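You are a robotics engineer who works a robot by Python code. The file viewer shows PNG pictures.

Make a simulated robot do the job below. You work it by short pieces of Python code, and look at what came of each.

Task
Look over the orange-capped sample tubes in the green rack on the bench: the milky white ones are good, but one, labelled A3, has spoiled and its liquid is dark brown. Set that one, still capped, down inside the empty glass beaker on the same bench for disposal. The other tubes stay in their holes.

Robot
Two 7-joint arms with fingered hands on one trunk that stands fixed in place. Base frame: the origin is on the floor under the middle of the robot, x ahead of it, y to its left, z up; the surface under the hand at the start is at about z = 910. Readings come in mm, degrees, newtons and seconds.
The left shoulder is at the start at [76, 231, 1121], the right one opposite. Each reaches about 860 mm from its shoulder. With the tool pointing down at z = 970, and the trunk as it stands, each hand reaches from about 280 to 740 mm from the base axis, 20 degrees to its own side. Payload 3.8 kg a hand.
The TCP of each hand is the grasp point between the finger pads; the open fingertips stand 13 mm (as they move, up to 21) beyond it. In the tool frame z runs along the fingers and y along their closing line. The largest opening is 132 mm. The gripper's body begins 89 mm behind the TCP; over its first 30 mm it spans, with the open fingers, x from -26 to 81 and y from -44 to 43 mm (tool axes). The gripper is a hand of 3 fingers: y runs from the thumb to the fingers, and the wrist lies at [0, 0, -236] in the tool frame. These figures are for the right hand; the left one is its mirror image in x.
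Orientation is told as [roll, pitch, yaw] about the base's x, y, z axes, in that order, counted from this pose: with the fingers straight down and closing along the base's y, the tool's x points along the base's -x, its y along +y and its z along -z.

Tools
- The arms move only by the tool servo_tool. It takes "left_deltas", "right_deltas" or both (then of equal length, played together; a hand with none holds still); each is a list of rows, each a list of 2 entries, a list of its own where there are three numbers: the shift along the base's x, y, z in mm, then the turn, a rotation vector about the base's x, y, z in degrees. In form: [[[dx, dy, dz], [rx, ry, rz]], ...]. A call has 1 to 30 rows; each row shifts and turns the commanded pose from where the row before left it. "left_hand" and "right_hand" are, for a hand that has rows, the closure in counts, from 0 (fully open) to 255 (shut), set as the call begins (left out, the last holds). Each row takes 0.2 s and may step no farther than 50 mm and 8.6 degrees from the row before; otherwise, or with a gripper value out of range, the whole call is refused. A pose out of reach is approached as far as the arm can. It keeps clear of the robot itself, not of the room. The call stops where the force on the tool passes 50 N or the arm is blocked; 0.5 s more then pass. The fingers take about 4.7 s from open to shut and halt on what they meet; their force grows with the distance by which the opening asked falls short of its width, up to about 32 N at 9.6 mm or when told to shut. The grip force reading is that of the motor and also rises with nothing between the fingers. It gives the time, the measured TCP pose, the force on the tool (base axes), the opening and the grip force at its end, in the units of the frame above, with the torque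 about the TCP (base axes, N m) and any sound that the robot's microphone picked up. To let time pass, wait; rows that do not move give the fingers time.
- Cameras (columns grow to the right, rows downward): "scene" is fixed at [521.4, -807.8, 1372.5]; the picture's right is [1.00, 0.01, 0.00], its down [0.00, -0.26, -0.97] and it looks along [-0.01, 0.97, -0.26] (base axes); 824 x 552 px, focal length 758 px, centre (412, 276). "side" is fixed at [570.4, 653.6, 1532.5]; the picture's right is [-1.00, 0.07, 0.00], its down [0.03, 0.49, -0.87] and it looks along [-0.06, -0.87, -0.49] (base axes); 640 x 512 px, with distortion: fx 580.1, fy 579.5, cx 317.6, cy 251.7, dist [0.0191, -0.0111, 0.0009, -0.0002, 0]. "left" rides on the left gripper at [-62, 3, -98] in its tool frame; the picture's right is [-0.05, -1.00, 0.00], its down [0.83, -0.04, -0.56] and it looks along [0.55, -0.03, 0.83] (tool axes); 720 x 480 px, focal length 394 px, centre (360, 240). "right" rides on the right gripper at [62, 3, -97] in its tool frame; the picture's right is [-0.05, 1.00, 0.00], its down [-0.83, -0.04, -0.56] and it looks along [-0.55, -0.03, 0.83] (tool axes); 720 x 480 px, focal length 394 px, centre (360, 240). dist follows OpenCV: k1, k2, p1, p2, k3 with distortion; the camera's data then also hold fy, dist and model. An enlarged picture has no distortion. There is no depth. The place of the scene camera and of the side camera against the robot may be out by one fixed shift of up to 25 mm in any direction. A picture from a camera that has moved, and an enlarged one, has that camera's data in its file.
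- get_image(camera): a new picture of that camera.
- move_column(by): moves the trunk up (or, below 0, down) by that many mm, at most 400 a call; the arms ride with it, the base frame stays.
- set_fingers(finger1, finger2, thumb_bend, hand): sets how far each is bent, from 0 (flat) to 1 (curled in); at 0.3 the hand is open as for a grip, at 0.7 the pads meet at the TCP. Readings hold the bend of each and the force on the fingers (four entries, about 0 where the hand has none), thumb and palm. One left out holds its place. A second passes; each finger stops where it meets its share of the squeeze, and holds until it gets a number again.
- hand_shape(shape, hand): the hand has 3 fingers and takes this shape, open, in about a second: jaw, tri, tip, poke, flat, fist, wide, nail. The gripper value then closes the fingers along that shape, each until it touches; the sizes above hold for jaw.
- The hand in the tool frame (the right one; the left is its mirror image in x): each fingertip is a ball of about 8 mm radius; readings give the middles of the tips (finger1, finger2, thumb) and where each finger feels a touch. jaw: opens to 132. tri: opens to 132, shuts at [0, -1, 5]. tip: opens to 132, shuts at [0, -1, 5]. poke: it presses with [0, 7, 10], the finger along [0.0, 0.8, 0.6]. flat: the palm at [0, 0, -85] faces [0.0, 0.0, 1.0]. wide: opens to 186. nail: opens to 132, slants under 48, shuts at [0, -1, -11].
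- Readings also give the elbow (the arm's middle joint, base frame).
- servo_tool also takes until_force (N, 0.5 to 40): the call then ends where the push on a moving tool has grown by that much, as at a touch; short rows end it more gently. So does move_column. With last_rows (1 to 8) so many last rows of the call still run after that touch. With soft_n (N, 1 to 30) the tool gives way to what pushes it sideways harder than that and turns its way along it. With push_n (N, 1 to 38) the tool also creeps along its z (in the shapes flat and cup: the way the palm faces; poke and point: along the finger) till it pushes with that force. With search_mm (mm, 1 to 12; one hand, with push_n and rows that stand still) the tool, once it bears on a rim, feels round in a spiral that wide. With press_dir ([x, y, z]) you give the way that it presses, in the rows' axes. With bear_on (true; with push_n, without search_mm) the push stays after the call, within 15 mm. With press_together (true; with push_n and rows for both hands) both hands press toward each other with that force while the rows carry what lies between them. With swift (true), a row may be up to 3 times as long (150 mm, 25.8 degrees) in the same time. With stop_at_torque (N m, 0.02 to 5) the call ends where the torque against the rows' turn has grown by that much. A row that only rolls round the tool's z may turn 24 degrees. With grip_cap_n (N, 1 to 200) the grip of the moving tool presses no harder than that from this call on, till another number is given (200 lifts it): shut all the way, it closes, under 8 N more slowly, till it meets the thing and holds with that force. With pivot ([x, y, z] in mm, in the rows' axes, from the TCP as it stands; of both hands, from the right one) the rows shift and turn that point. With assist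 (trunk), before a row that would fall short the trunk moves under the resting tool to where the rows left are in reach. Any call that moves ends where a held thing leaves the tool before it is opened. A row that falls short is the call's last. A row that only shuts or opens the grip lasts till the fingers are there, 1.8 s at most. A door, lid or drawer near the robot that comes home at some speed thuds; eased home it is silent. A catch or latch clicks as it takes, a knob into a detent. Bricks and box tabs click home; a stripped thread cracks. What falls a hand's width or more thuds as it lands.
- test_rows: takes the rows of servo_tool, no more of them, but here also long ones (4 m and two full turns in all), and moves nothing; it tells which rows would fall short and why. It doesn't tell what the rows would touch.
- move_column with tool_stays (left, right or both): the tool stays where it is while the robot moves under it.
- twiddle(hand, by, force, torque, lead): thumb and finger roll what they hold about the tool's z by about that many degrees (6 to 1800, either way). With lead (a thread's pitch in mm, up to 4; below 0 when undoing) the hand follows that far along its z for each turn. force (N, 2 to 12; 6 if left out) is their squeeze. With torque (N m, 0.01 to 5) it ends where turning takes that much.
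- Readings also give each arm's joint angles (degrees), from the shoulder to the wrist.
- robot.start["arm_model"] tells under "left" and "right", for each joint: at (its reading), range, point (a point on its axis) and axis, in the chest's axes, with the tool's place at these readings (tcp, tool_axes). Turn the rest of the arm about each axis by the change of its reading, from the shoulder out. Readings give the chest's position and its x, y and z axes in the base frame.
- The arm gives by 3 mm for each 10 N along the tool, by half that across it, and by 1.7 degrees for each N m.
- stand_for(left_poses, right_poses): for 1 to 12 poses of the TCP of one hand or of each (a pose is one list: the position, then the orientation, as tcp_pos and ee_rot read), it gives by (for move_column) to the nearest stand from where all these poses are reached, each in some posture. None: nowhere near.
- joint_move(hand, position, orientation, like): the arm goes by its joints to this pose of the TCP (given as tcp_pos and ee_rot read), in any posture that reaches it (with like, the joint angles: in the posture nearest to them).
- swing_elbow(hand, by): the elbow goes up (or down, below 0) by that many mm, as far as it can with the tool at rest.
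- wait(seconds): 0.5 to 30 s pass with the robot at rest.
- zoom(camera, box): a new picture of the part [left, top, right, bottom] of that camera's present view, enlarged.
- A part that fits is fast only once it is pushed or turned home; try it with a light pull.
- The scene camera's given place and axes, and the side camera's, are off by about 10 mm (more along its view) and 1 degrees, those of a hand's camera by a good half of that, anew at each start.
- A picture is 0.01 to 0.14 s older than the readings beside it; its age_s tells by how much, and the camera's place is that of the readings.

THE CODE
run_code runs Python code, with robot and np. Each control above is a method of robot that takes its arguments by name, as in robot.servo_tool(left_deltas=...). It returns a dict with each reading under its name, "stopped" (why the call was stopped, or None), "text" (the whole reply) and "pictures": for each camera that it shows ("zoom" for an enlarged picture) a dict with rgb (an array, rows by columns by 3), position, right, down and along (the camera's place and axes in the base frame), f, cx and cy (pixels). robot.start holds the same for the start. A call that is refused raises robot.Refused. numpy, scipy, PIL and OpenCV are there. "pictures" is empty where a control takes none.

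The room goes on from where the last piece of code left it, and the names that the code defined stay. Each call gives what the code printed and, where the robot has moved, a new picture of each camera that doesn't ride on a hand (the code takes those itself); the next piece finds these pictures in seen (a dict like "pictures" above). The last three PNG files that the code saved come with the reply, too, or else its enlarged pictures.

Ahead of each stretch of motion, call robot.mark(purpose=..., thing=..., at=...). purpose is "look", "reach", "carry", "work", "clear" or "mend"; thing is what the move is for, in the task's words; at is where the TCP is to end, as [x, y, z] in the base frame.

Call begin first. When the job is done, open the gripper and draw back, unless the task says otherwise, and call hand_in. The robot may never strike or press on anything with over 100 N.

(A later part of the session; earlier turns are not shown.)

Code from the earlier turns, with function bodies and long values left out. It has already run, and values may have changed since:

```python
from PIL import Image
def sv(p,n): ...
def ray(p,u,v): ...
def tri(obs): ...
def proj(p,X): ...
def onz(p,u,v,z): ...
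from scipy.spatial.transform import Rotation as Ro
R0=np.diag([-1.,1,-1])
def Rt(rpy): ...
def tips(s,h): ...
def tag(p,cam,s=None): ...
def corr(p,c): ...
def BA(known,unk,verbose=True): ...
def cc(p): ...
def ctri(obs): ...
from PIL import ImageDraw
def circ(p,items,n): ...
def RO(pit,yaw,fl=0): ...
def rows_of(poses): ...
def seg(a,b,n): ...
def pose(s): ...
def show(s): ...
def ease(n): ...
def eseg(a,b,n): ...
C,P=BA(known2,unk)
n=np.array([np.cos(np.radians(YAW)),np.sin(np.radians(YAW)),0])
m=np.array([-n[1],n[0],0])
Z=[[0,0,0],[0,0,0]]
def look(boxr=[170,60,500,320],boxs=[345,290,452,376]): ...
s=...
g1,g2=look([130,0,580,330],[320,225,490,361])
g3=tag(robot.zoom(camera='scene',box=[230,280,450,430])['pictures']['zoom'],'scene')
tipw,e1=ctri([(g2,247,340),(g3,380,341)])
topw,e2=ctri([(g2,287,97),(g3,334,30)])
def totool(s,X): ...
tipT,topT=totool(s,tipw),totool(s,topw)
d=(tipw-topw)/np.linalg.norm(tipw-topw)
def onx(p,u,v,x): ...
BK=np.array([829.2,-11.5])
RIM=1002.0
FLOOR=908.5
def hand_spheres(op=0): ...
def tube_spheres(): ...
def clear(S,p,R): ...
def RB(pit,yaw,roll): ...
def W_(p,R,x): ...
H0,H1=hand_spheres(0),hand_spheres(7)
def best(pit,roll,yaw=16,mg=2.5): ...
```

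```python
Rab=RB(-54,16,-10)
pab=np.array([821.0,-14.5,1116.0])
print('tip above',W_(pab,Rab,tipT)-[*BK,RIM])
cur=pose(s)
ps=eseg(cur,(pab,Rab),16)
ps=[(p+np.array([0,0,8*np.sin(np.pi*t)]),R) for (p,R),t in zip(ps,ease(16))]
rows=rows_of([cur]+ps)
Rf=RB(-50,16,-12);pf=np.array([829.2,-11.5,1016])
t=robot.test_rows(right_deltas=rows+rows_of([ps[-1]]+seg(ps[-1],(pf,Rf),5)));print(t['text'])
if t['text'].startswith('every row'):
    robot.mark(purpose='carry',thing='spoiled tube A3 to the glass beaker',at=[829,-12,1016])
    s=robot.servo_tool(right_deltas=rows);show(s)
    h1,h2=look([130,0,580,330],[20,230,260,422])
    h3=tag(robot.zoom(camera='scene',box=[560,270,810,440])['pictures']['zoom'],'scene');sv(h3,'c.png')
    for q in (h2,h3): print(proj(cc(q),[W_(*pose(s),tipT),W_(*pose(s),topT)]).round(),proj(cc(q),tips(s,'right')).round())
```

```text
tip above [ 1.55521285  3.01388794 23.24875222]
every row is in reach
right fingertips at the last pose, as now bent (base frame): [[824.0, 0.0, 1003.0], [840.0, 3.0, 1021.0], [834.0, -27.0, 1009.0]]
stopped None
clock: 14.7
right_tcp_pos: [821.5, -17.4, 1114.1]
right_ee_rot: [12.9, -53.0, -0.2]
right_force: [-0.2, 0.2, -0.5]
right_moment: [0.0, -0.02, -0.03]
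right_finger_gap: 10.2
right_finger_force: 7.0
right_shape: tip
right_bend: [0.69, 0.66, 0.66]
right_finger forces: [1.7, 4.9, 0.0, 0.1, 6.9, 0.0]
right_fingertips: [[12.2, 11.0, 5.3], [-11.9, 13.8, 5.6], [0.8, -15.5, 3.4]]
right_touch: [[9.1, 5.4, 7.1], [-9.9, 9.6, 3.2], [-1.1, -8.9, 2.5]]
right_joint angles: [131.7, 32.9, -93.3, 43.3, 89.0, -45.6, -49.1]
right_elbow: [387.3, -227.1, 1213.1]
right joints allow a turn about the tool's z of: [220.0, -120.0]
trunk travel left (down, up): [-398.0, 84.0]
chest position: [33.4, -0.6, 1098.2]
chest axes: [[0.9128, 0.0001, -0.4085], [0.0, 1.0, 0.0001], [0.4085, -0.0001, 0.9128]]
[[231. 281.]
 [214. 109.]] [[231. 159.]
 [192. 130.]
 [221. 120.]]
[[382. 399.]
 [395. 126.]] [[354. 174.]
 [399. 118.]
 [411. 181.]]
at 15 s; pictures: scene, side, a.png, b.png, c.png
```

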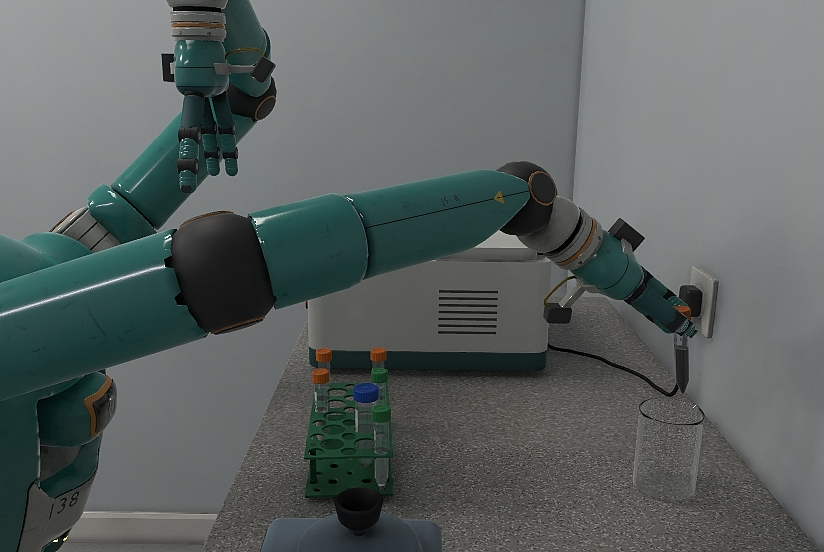

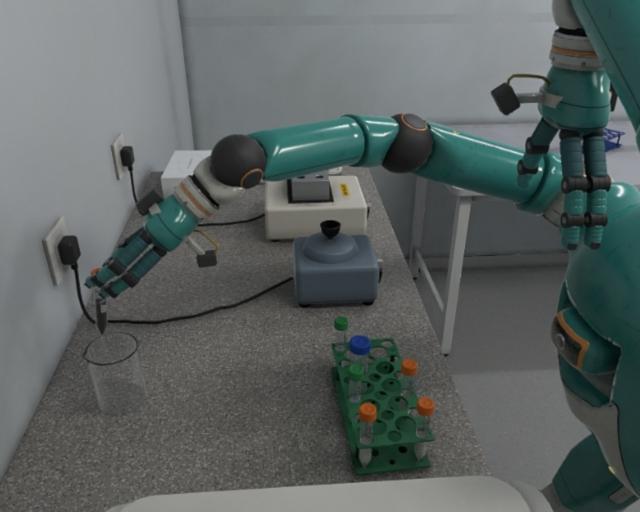

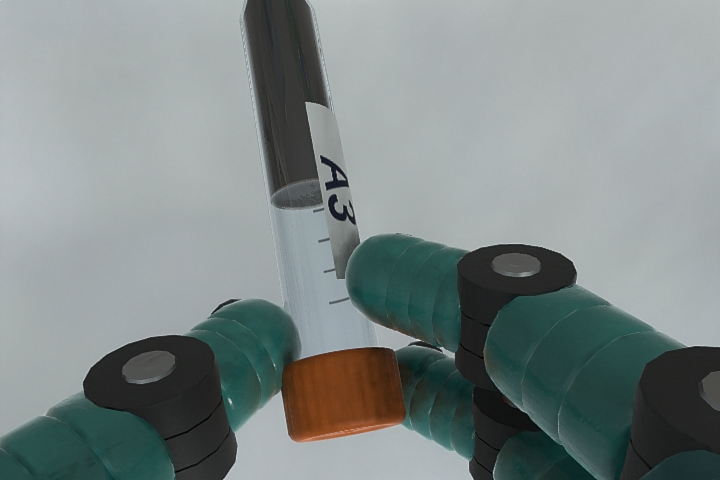

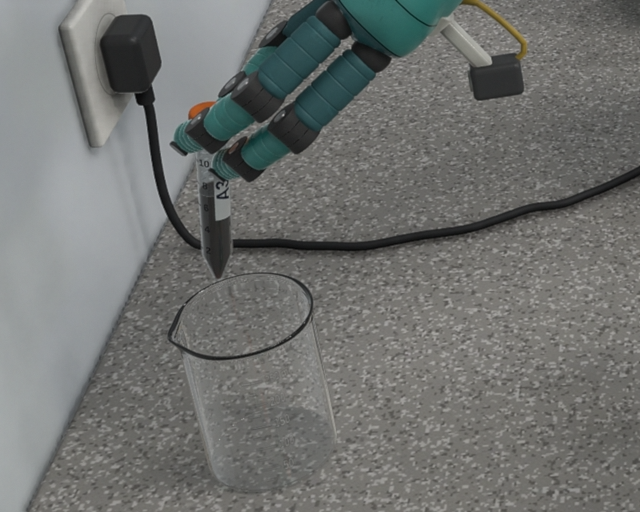

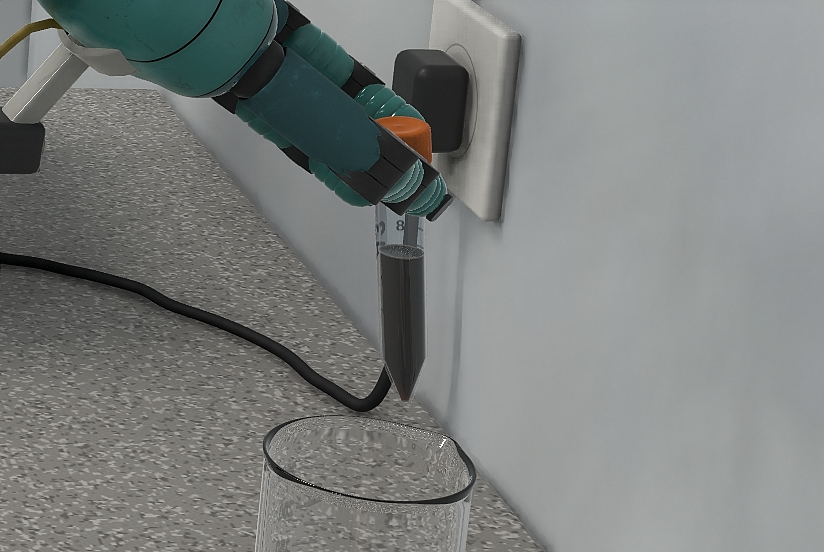

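```python
k1=tag(robot.zoom(camera='side',box=[50,258,190,370])['pictures']['zoom'],'side')
k2=tag(robot.zoom(camera='scene',box=[580,290,790,430])['pictures']['zoom'],'scene')
T3=tips(s,'right')
it=[(P['rim'],35.3,'red')]+[(t,0.1,'red') for t in T3]
circ(k1,it,'a.png');circ(k2,it,'b.png')
print(proj(cc(k1),T3).round(),proj(cc(k2),T3).round())
```

```text
[[259. 145.]
 [193.  95.]
 [242.  78.]] [[341. 133.]
 [396.  65.]
 [411. 141.]]
at 15 s; pictures: a.png, b.png
```

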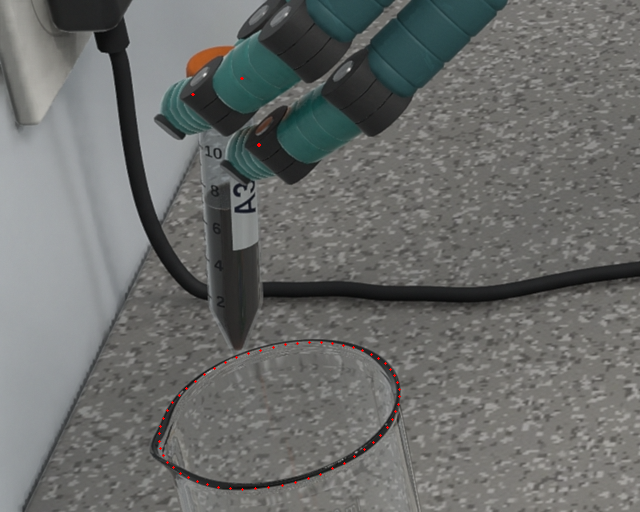

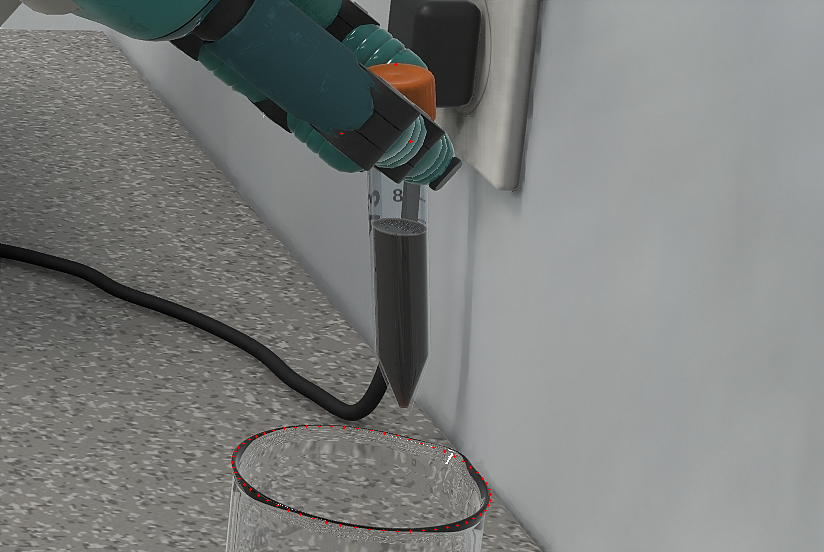

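```python
f1w=ctri([(k1,249,157),(k2,350,144)]);f2w=ctri([(k1,186,110),(k2,403,73)])
print(f1w,f2w,f1w[0]-T3[0],f2w[0]-T3[1])
off=((f1w[0]-T3[0])+(f2w[0]-T3[1]))/2
tipw,e1=ctri([(k1,237,349),(k2,404,406)]);topw,e2=ctri([(k1,219,64),(k2,401,73)])
print(tipw-[*BK,RIM],e1,topw-[*BK,RIM],e2,np.linalg.norm(tipw-topw))
tipT,topT=totool(s,tipw-off),totool(s,topw-off);print(tipT,topT)
for pit in (-47,-50):
    for roll in (-22,-16,-12,-6):
        p,R=best(pit,roll,mg=1.5);print(pit,roll,p,(W_(p,R,tipT)-[*BK,FLOOR]).round(1),(W_(p,R,topT)-[*BK,RIM]).round(1))
cur=pose(s)
for pit in (-43,-45,-47):
    print(pit,robot.test_rows(right_deltas=rows_of([cur]+eseg(cur,(np.array([828,-12,1016.]),RB(pit,16,-14)),10)))['text'])
```

```text
(array([ 819.5,   -4.5, 1099.3]), [0.1, 0.1]) (array([ 8.3320e+02, -7.0000e-01,  1.1188e+03]), [0.6, 0.6]) [ 3.13586543  0.97640109 -3.42543736] [ 2.58813283  2.02981185 -3.37276014]
[ 9.6 -2.6 22. ] [0.0, 0.0] [ -2.2  -5.2 121.9] [0.4, 0.4] 100.6280775926879
[ 60.55724038 -12.42116201  62.50813023] [-12.13053495   0.52867164  -5.86437247]
-47 -22 [ 833.2   -7.5 1016. ] [ 5.  15.9 20.4] [ 8.5  1.1 26.4]
-47 -16 [ 829.2  -11.5 1015. ] [ 2.2  5.6 18.8] [ 4.4 -1.7 25.6]
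-47 -12 [ 829.2  -11.5 1014. ] [ 3.3  1.4 17.7] [ 4.3 -0.9 24.8]
-47 -6 [ 829.2  -11.5 1016. ] [ 5.3 -4.8 19.9] [ 4.   0.4 26.9]
-50 -22 [ 827.2  -11.5 1017. ] [ 3.4 13.2 21.7] [ 1.9 -3.1 27.5]
-50 -16 [ 829.2  -11.5 1015. ] [ 6.6  6.8 19.1] [ 3.8 -1.9 25.8]
-50 -12 [ 833.2   -9.5 1014. ] [11.7  4.7 18. ] [ 7.6  1.  24.9]
-50 -6 [ 833.2  -13.5 1016. ] [13.7 -5.5 20.2] [ 7.4 -1.8 27.1]
-43 every row is in reach
right fingertips at the last pose, as now bent (base frame): [[821.0, 3.0, 1006.0], [839.0, 5.0, 1022.0], [832.0, -24.0, 1011.0]]
-45 every row is in reach
right fingertips at the last pose, as now bent (base frame): [[821.0, 3.0, 1006.0], [839.0, 5.0, 1022.0], [832.0, -23.0, 1011.0]]
-47 every row is in reach
right fingertips at the last pose, as now bent (base frame): [[822.0, 3.0, 1006.0], [839.0, 5.0, 1023.0], [832.0, -23.0, 1011.0]]
at 15 s; pictures: scene, side
```

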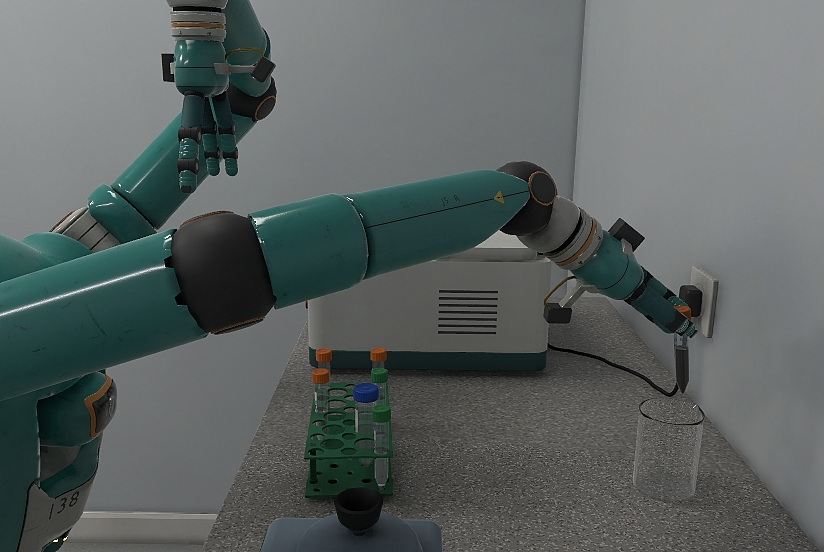

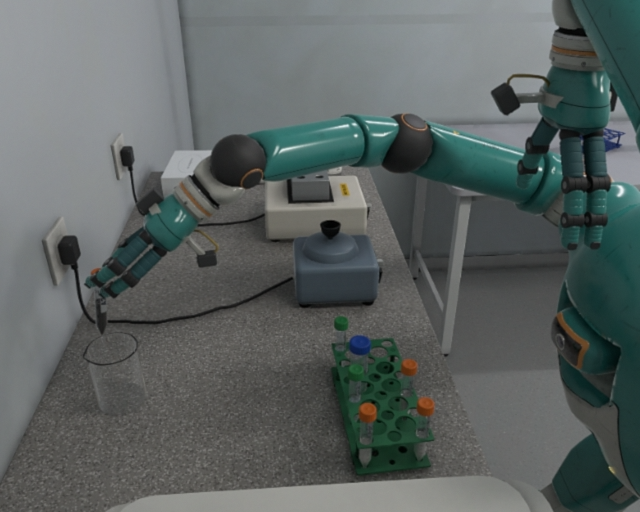

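```python
Rf=RB(-46,16,-12);pf=np.array([831,-10.5,1017.])-off
rows=rows_of([cur]+eseg(cur,(pf,Rf),11))
robot.mark(purpose='carry',thing='spoiled tube A3 into the glass beaker',at=[float(x) for x in pf])
s=robot.servo_tool(right_deltas=rows);show(s);print(pf)
k1=tag(robot.zoom(camera='side',box=[55,310,195,422])['pictures']['zoom'],'side')
k2=tag(robot.zoom(camera='scene',box=[565,370,775,510])['pictures']['zoom'],'scene')
k3=tag(robot.get_image(camera='right')['pictures']['right'],'right')
T3=tips(s,'right')+off
p,R=pose(s)
it=[(t,0.1,'red') for t in T3]+[(W_(p+off,R,tipT),0.1,'red'),([*BK,FLOOR],33,'yellow')]
circ(k1,it,'a.png');circ(k2,it,'b.png');sv(k3,'c.png')
print(clear(H0,p+off,R).min(),clear(H1,p+off,R).min(),W_(p+off,R,tipT)-[*BK,FLOOR])
```

```text
stopped None
clock: 17.1
right_tcp_pos: [827.8, -11.0, 1019.8]
right_ee_rot: [12.7, -44.9, -1.4]
right_force: [0.6, 0.6, 0.2]
right_moment: [-0.02, 0.0, -0.01]
right_finger_gap: 10.2
right_finger_force: 7.0
right_shape: tip
right_bend: [0.69, 0.66, 0.66]
right_finger forces: [1.7, 4.9, 0.0, 0.1, 6.9, 0.1]
right_fingertips: [[12.2, 11.0, 5.3], [-11.9, 13.8, 5.6], [0.8, -15.5, 3.4]]
right_touch: [[9.3, 5.1, 5.1], [-10.7, 9.7, 3.4], [-0.9, -9.3, 2.0]]
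right_joint angles: [124.0, 24.8, -89.1, 30.8, 91.7, -48.0, -56.1]
right_elbow: [397.3, -191.8, 1162.1]
right joints allow a turn about the tool's z of: [230.0, -110.0]
trunk travel left (down, up): [-398.0, 84.0]
chest position: [33.5, -0.6, 1098.1]
chest axes: [[0.9127, 0.0, -0.4086], [0.0, 1.0, 0.0001], [0.4086, -0.0001, 0.9127]]
[ 828.13800087  -12.00310647 1020.39909875]
4.278091547615878 3.147543646942463 [ 3.57675888  3.5768106  20.02722931]
at 17 s; pictures: scene, side, a.png, b.png, c.png
```

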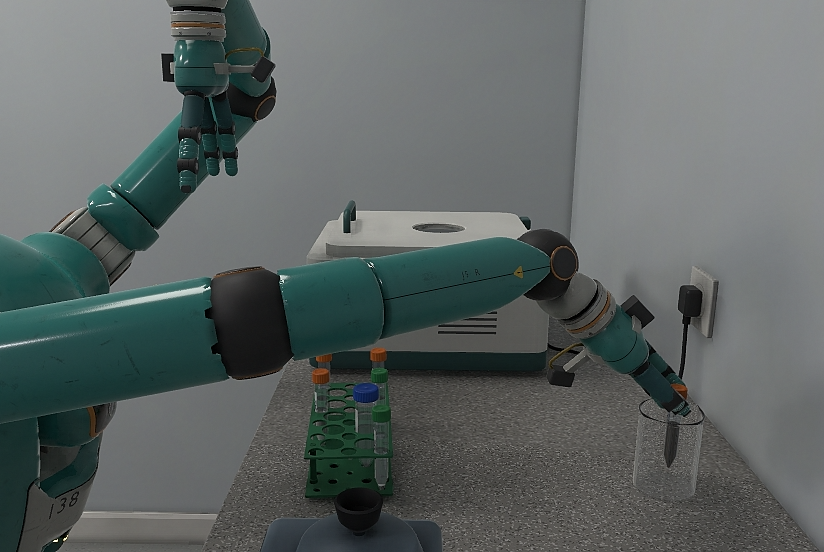

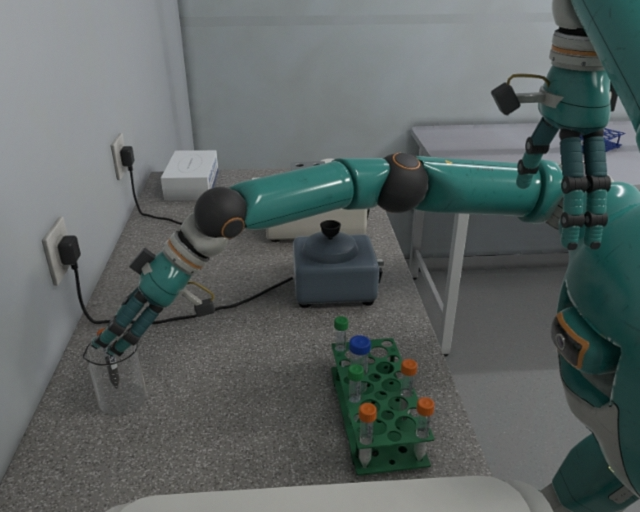

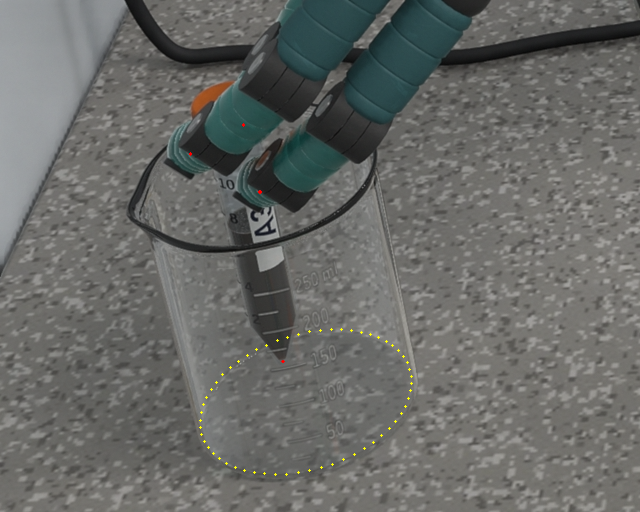

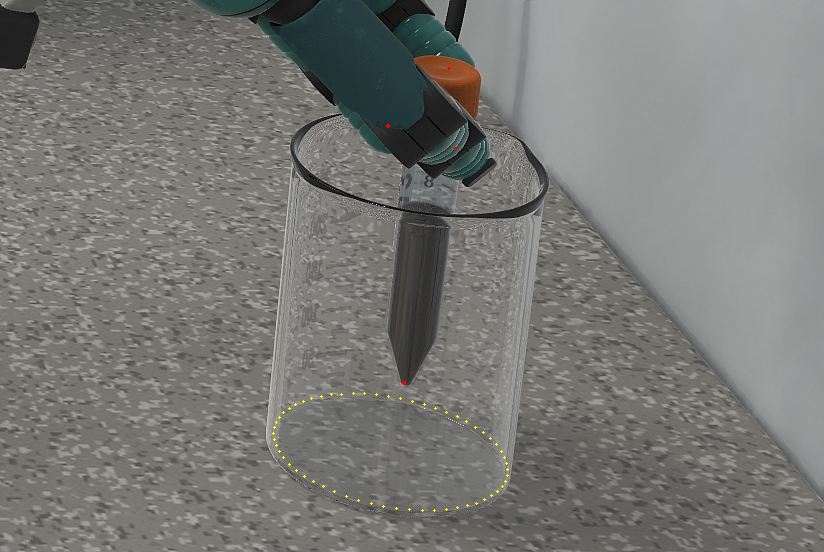

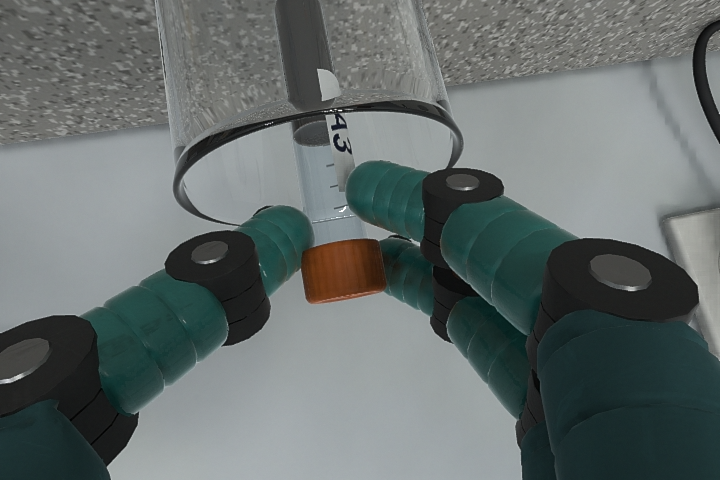

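```python
def ov(pic,X,name,extra=[]):
    im=Image.fromarray(pic['rgb']);d=ImageDraw.Draw(im);q=cc(pic)
    for XX,col in [(X,'red')]+extra:
        for u,v in proj(q,XX): d.ellipse([u-1,v-1,u+1,v+1],fill=col)
    im.save(name)
M=R.as_matrix()@R0
D=H0[H0[:,3]<1][:,:3];D=D[[i for i in range(len(D)) if i%3!=1]]
tt=np.linspace(0,2*np.pi,60);ring=np.c_[BK[0]+34.8*np.cos(tt),BK[1]+34.8*np.sin(tt),0*tt+1000.8]
k4=tag(robot.zoom(camera='side',box=[62,298,169,384])['pictures']['zoom'],'side')
k5=tag(robot.zoom(camera='scene',box=[600,352,738,444])['pictures']['zoom'],'scene')
ov(k4,p+off+D[D[:,1]>0]@M.T,'a.png',[(ring,'yellow')]);ov(k5,p+off+D[D[:,1]<0]@M.T,'b.png',[(ring,'yellow')]);ov(k3,p+D@M.T,'c.png',[(ring-off,'yellow')])
```

```text
at 17 s; pictures: a.png, b.png, c.png
```

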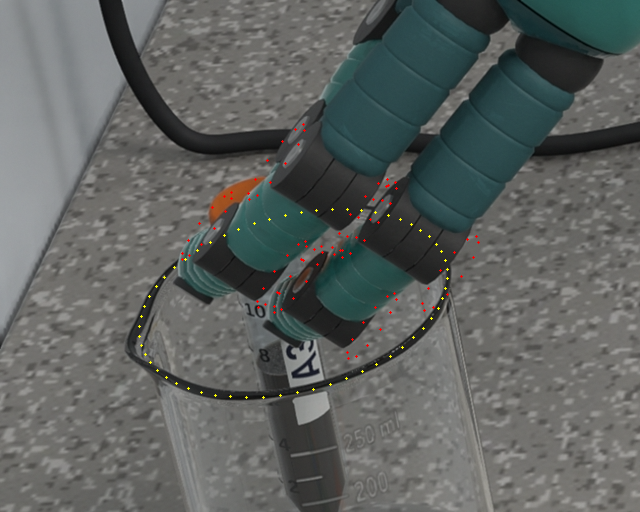

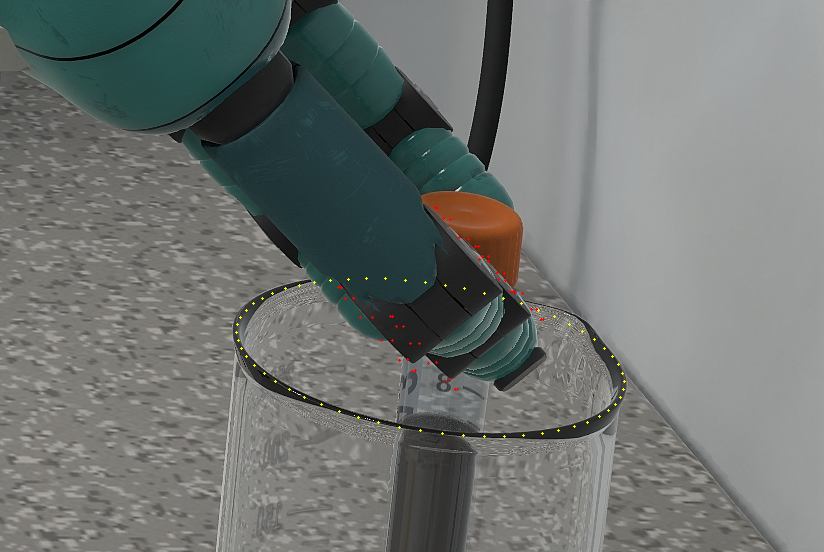

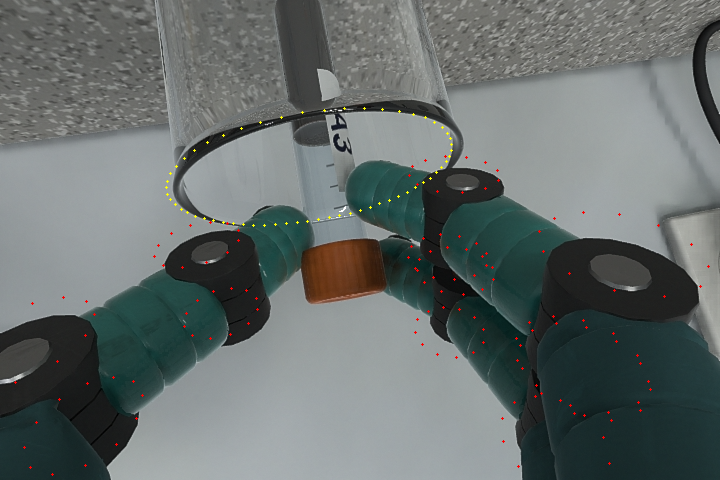

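```python
def hand_spheres(op=0):
    S=[]
    for x,sg,ty,dy,dz,py,rr in ((0,-1,16.5,27,-13.5,46,8.6),(12,1,12,25.5,-11,43,7.9),(-12,1,15,28,-11,43,7.9)):
        a=np.array([x,sg*(ty+op),5.]);b=np.array([x,sg*(dy+0.7*op),dz]);c=np.array([x,sg*(py+0.35*op),-40.]);e=np.array([x*1.4,sg*30,-88.])
        for t in np.linspace(0,1,8): S+= [[*(a+(b-a)*t),rr],[*(b+(c-b)*t),rr+.4],[*(c+(e-c)*t),10]]
        for q,rad,hw in ((b,rr+.3,rr+.3),(c,rr+1.2,rr+1.2)):
            for th in np.linspace(0,2*np.pi,25)[:-1]:
                for h in (-hw,0,hw/2,hw): S.append([q[0]+h,q[1]+rad*np.cos(th),q[2]+rad*np.sin(th),0.0])
    return np.array(S)
H0,H1=hand_spheres(0),hand_spheres(6)
S=np.vstack([H0,H1]);out=[]
for dx in range(-4,13,1):
    for dy in range(-5,6,1):
        dz=0
        while clear(S,p+off+[dx,dy,dz-.5],R).min()>1.0: dz-=.5
        out.append((dz,dx,dy))
print(sorted(out)[:15]);print([o for o in out if o[1:]==(0,0)])
```

```text
[(-5.5, -1, -1), (-5.5, 0, -1), (-5.5, 1, -1), (-5.5, 2, -1), (-5.5, 2, 0), (-5.5, 3, -1), (-5.5, 3, 0), (-5.5, 4, -1), (-5.5, 4, 0), (-5.5, 4, 1), (-5.5, 5, 0), (-5.5, 5, 1), (-5.5, 6, 0), (-5.5, 6, 1), (-5.5, 7, 1)]
[(-5.0, 0, 0)]
at 17 s; pictures: none, as the robot has not moved
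```

```python
robot.mark(purpose='carry',thing='spoiled tube A3 into the glass beaker',at=[831,-11,1014])
s=robot.servo_tool(right_deltas=[[[1.2,-0.1,-2],[0,0,0]],[[1.2,-0.1,-2],[0,0,0]],[[0.8,-0.1,-1.5],[0,0,0]]],until_force=2);show(s)
robot.mark(purpose='clear',thing='spoiled tube A3',at=[float(x) for x in s['right_tcp_pos']])
s=robot.servo_tool(right_deltas=[Z],right_hand=210);show(s)
k1=tag(robot.zoom(camera='side',box=[55,310,195,422])['pictures']['zoom'],'side')
k2=tag(robot.zoom(camera='scene',box=[565,370,775,510])['pictures']['zoom'],'scene')
k3=tag(robot.get_image(camera='right')['pictures']['right'],'right')
sv(k1,'a.png');sv(k2,'b.png');sv(k3,'c.png')
```

```text
stopped None
clock: 18.0
right_tcp_pos: [831.0, -11.4, 1015.1]
right_ee_rot: [12.7, -44.9, -1.4]
right_force: [0.0, 0.0, 0.0]
right_moment: [-0.02, 0.04, -0.01]
right_finger_gap: 10.2
right_finger_force: 7.4
right_shape: tip
right_bend: [0.69, 0.66, 0.66]
right_finger forces: [1.7, 4.9, 0.1, 0.0, 7.0, 0.0]
right_fingertips: [[12.2, 11.0, 5.3], [-11.9, 13.8, 5.6], [0.8, -15.5, 3.4]]
right_touch: [[8.5, 4.9, 6.0], [-10.3, 9.3, 3.2], [-1.8, -8.8, 2.3]]
right_joint angles: [123.3, 23.2, -88.4, 27.7, 92.2, -47.8, -58.2]
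right_elbow: [397.0, -185.2, 1154.7]
right joints allow a turn about the tool's z of: [230.0, -110.0]
trunk travel left (down, up): [-398.0, 84.0]
chest position: [33.4, -0.6, 1098.1]
chest axes: [[0.9127, 0.0, -0.4085], [0.0, 1.0, 0.0001], [0.4085, -0.0001, 0.9127]]
stopped None
clock: 19.2
right_tcp_pos: [831.0, -11.0, 1015.4]
right_ee_rot: [12.7, -44.9, -1.4]
right_force: [0.5, -0.3, -0.7]
right_mean force: [-0.1, -0.06, 0.33]
right_moment: [-0.03, -0.01, 0.01]
right_finger_gap: 22.4
right_finger_force: 0.0
right_shape: tip
right_bend: [0.63, 0.63, 0.63]
right_finger forces: [0.0, 0.0, 0.0, 0.0, 0.0, 0.1]
right_fingertips: [[12.5, 18.5, 5.6], [-12.6, 19.9, 5.6], [0.2, -21.6, 3.9]]
right_joint angles: [123.4, 23.2, -88.4, 27.8, 92.2, -47.8, -58.1]
right_elbow: [398.6, -184.3, 1158.8]
right joints allow a turn about the tool's z of: [230.0, -110.0]
trunk travel left (down, up): [-398.0, 84.0]
chest position: [33.4, -0.5, 1098.1]
chest axes: [[0.9128, 0.0, -0.4085], [0.0, 1.0, 0.0], [0.4085, 0.0, 0.9128]]
at 19 s; pictures: scene, side, a.png, b.png, c.png
```

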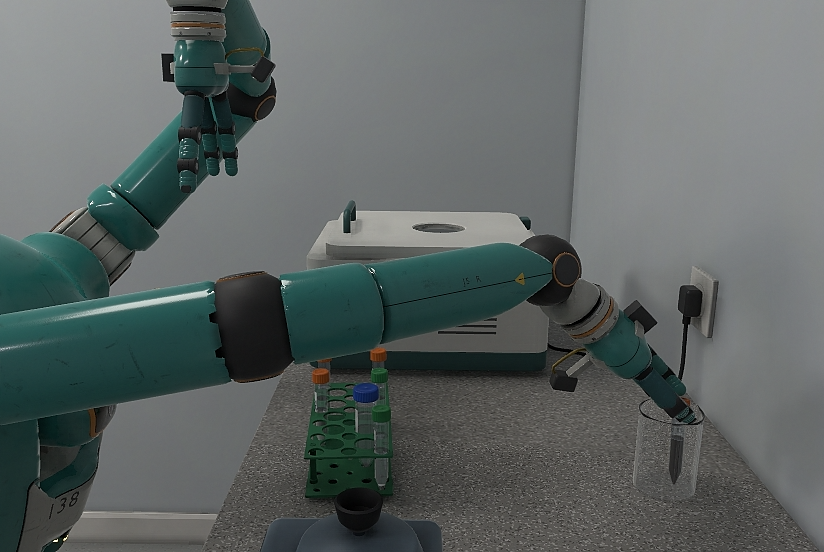

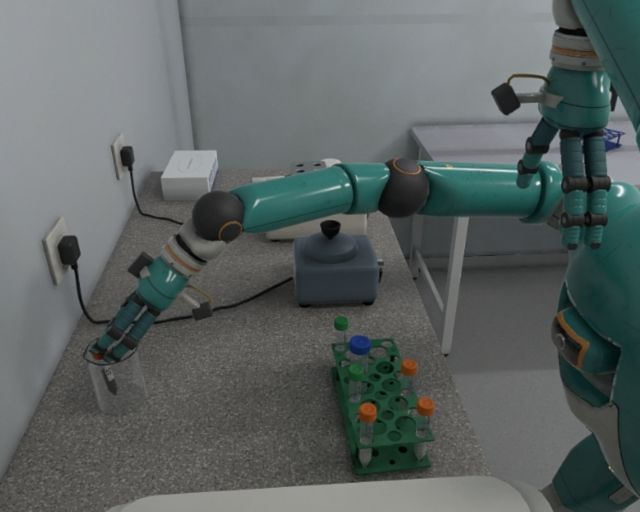

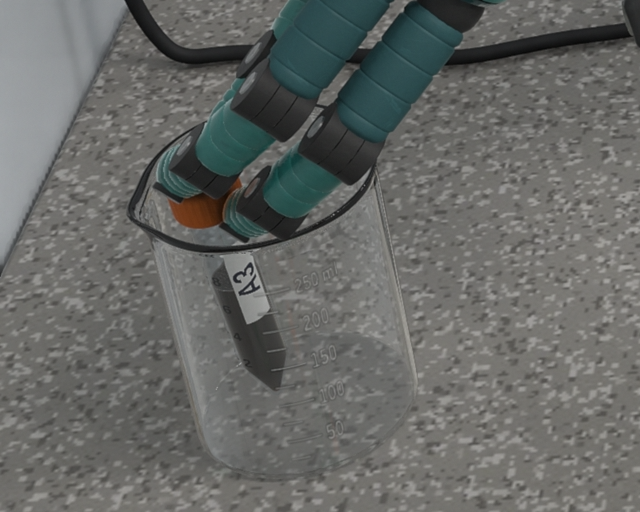

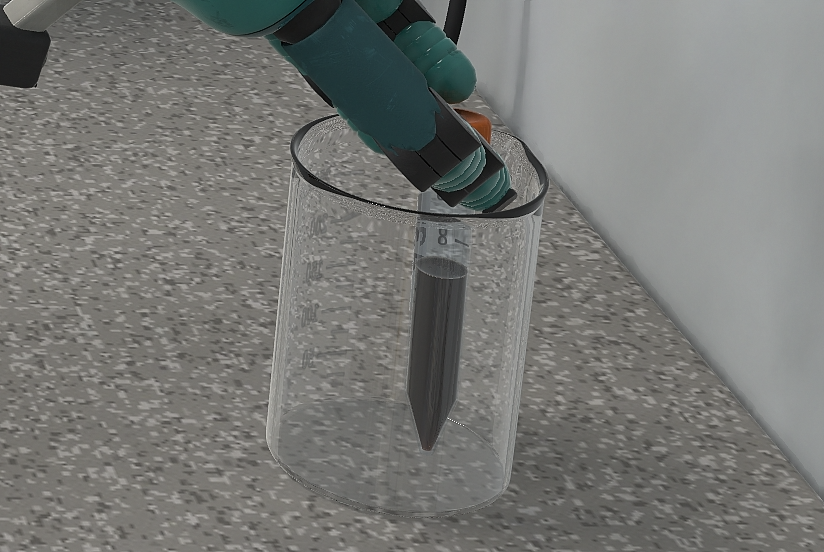

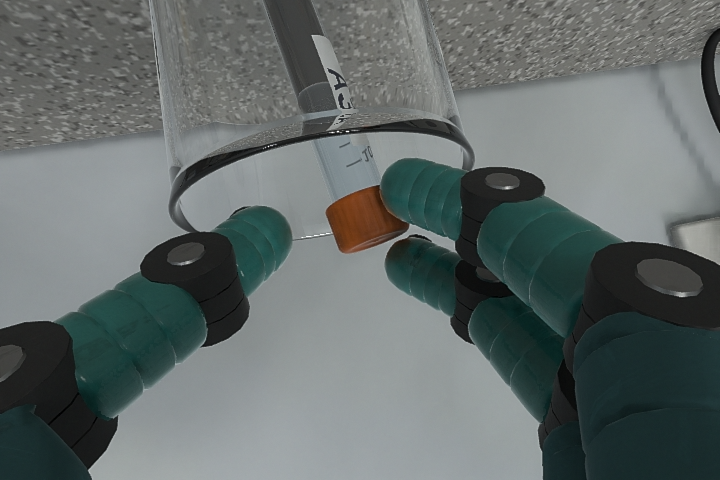

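```python
cur=pose(s);end=np.array([660,-100,1150.])
rows1=[[d,[0,0,0]] for d in ([-1.5,-0.4,4],[-3.5,-1,8],[-7,-2,12],[-10,-3,13])]
mid=(cur[0]+np.sum([r_[0] for r_ in rows1],0),cur[1])
rows2=rows_of([mid]+eseg(mid,(end,RB(-42,20,0)),12))
t=robot.test_rows(right_deltas=rows1+rows2);print(t['text'])
if t['text'].startswith('every row'):
    robot.mark(purpose='clear',thing='glass beaker with tube A3',at=[float(x) for x in end])
    s=robot.servo_tool(right_deltas=rows1);print(s['stopped'],s['right_tcp_pos'],[l for l in s['text'].splitlines() if 'sound' in l or 'heard' in l])
    if not s['stopped']:
        s=robot.servo_tool(right_deltas=rows2,right_hand=0)
    show(s)
k1=tag(robot.zoom(camera='side',box=[55,310,195,422])['pictures']['zoom'],'side')
k2=tag(robot.zoom(camera='scene',box=[565,370,775,510])['pictures']['zoom'],'scene')
k3=tag(robot.zoom(camera='side',box=[310,305,460,485])['pictures']['zoom'],'side')
sv(k1,'a.png');sv(k2,'b.png');sv(k3,'c.png')
```

```text
every row is in reach
right fingertips at the last pose, as now bent (base frame): [[649.0, -83.0, 1138.0], [665.0, -76.0, 1154.0], [670.0, -118.0, 1147.0]]
None [809.0, -15.9, 1051.2] []
stopped None
clock: 23.2
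right_tcp_pos: [659.0, -99.5, 1150.9]
right_ee_rot: [-0.1, -41.7, 20.1]
right_force: [-0.3, -0.3, 0.3]
right_moment: [-0.01, -0.01, -0.02]
right_finger_gap: 131.9
right_finger_force: 0.1
right_shape: tip
right_bend: [0.3, 0.3, 0.29]
right_finger forces: [0.0, 0.1, 0.0, 0.1, 0.0, 0.0]
right_fingertips: [[12.2, 74.2, 5.2], [-11.8, 73.9, 4.7], [0.0, -75.1, 3.4]]
right_joint angles: [142.2, 63.0, -92.7, 87.8, 95.0, -62.0, -51.0]
right_elbow: [318.1, -375.4, 1281.7]
right joints allow a turn about the tool's z of: [220.0, -120.0]
trunk travel left (down, up): [-398.0, 84.0]
chest position: [34.9, -0.7, 1098.7]
chest axes: [[0.9129, 0.0, -0.4082], [0.0, 1.0, 0.0], [0.4082, 0.0, 0.9129]]
at 23 s; pictures: scene, side, a.png, b.png, c.png
```

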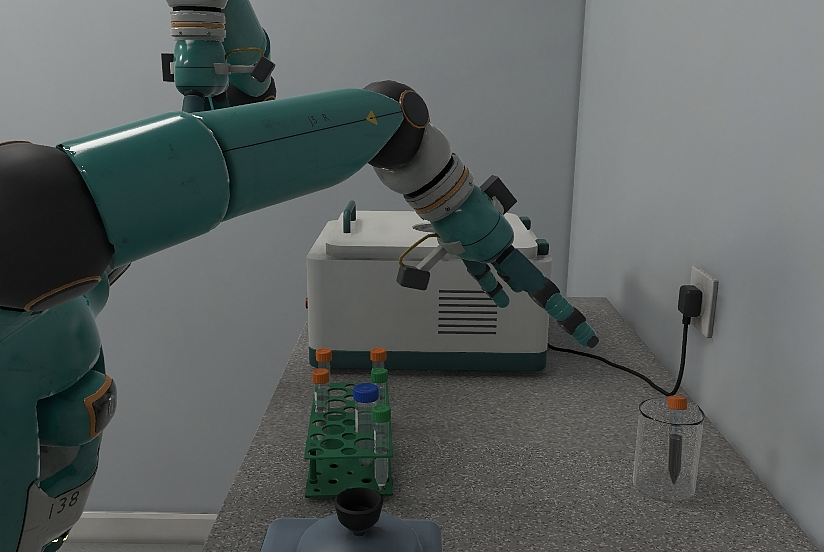

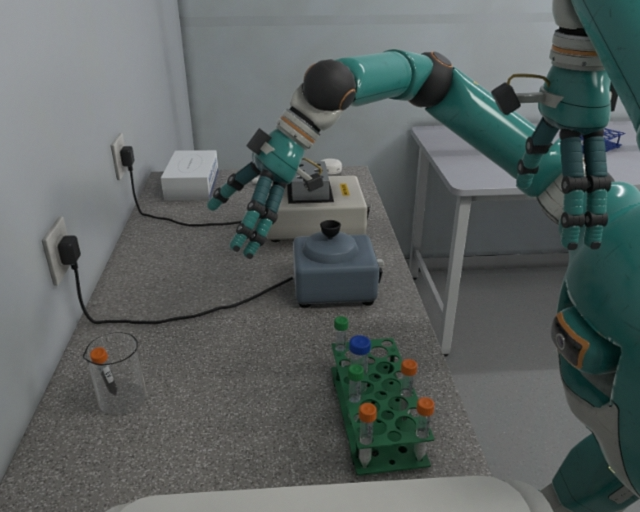

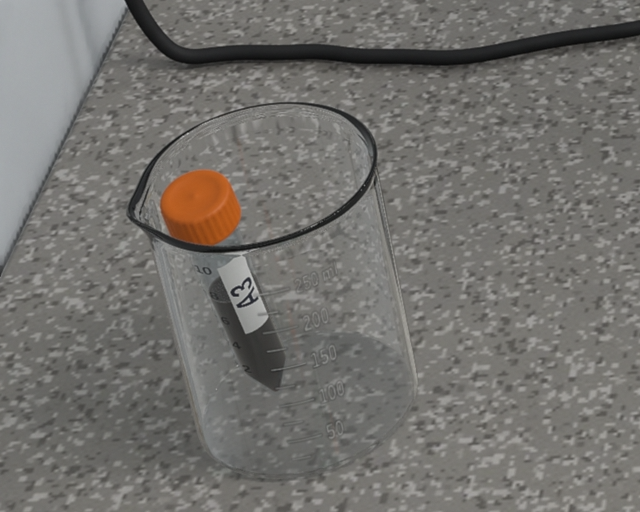

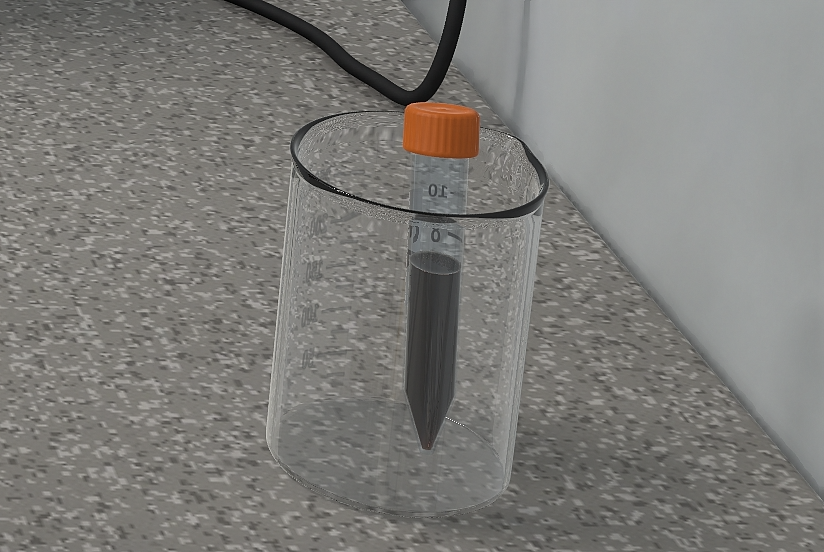

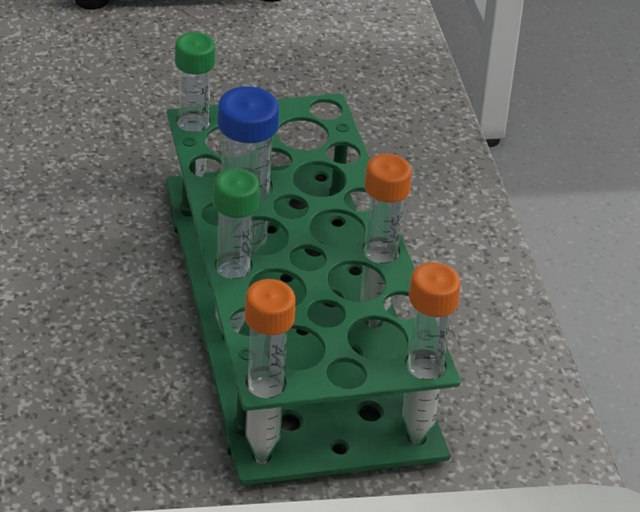

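Request:
hand_in()

```text
Handed in.
```

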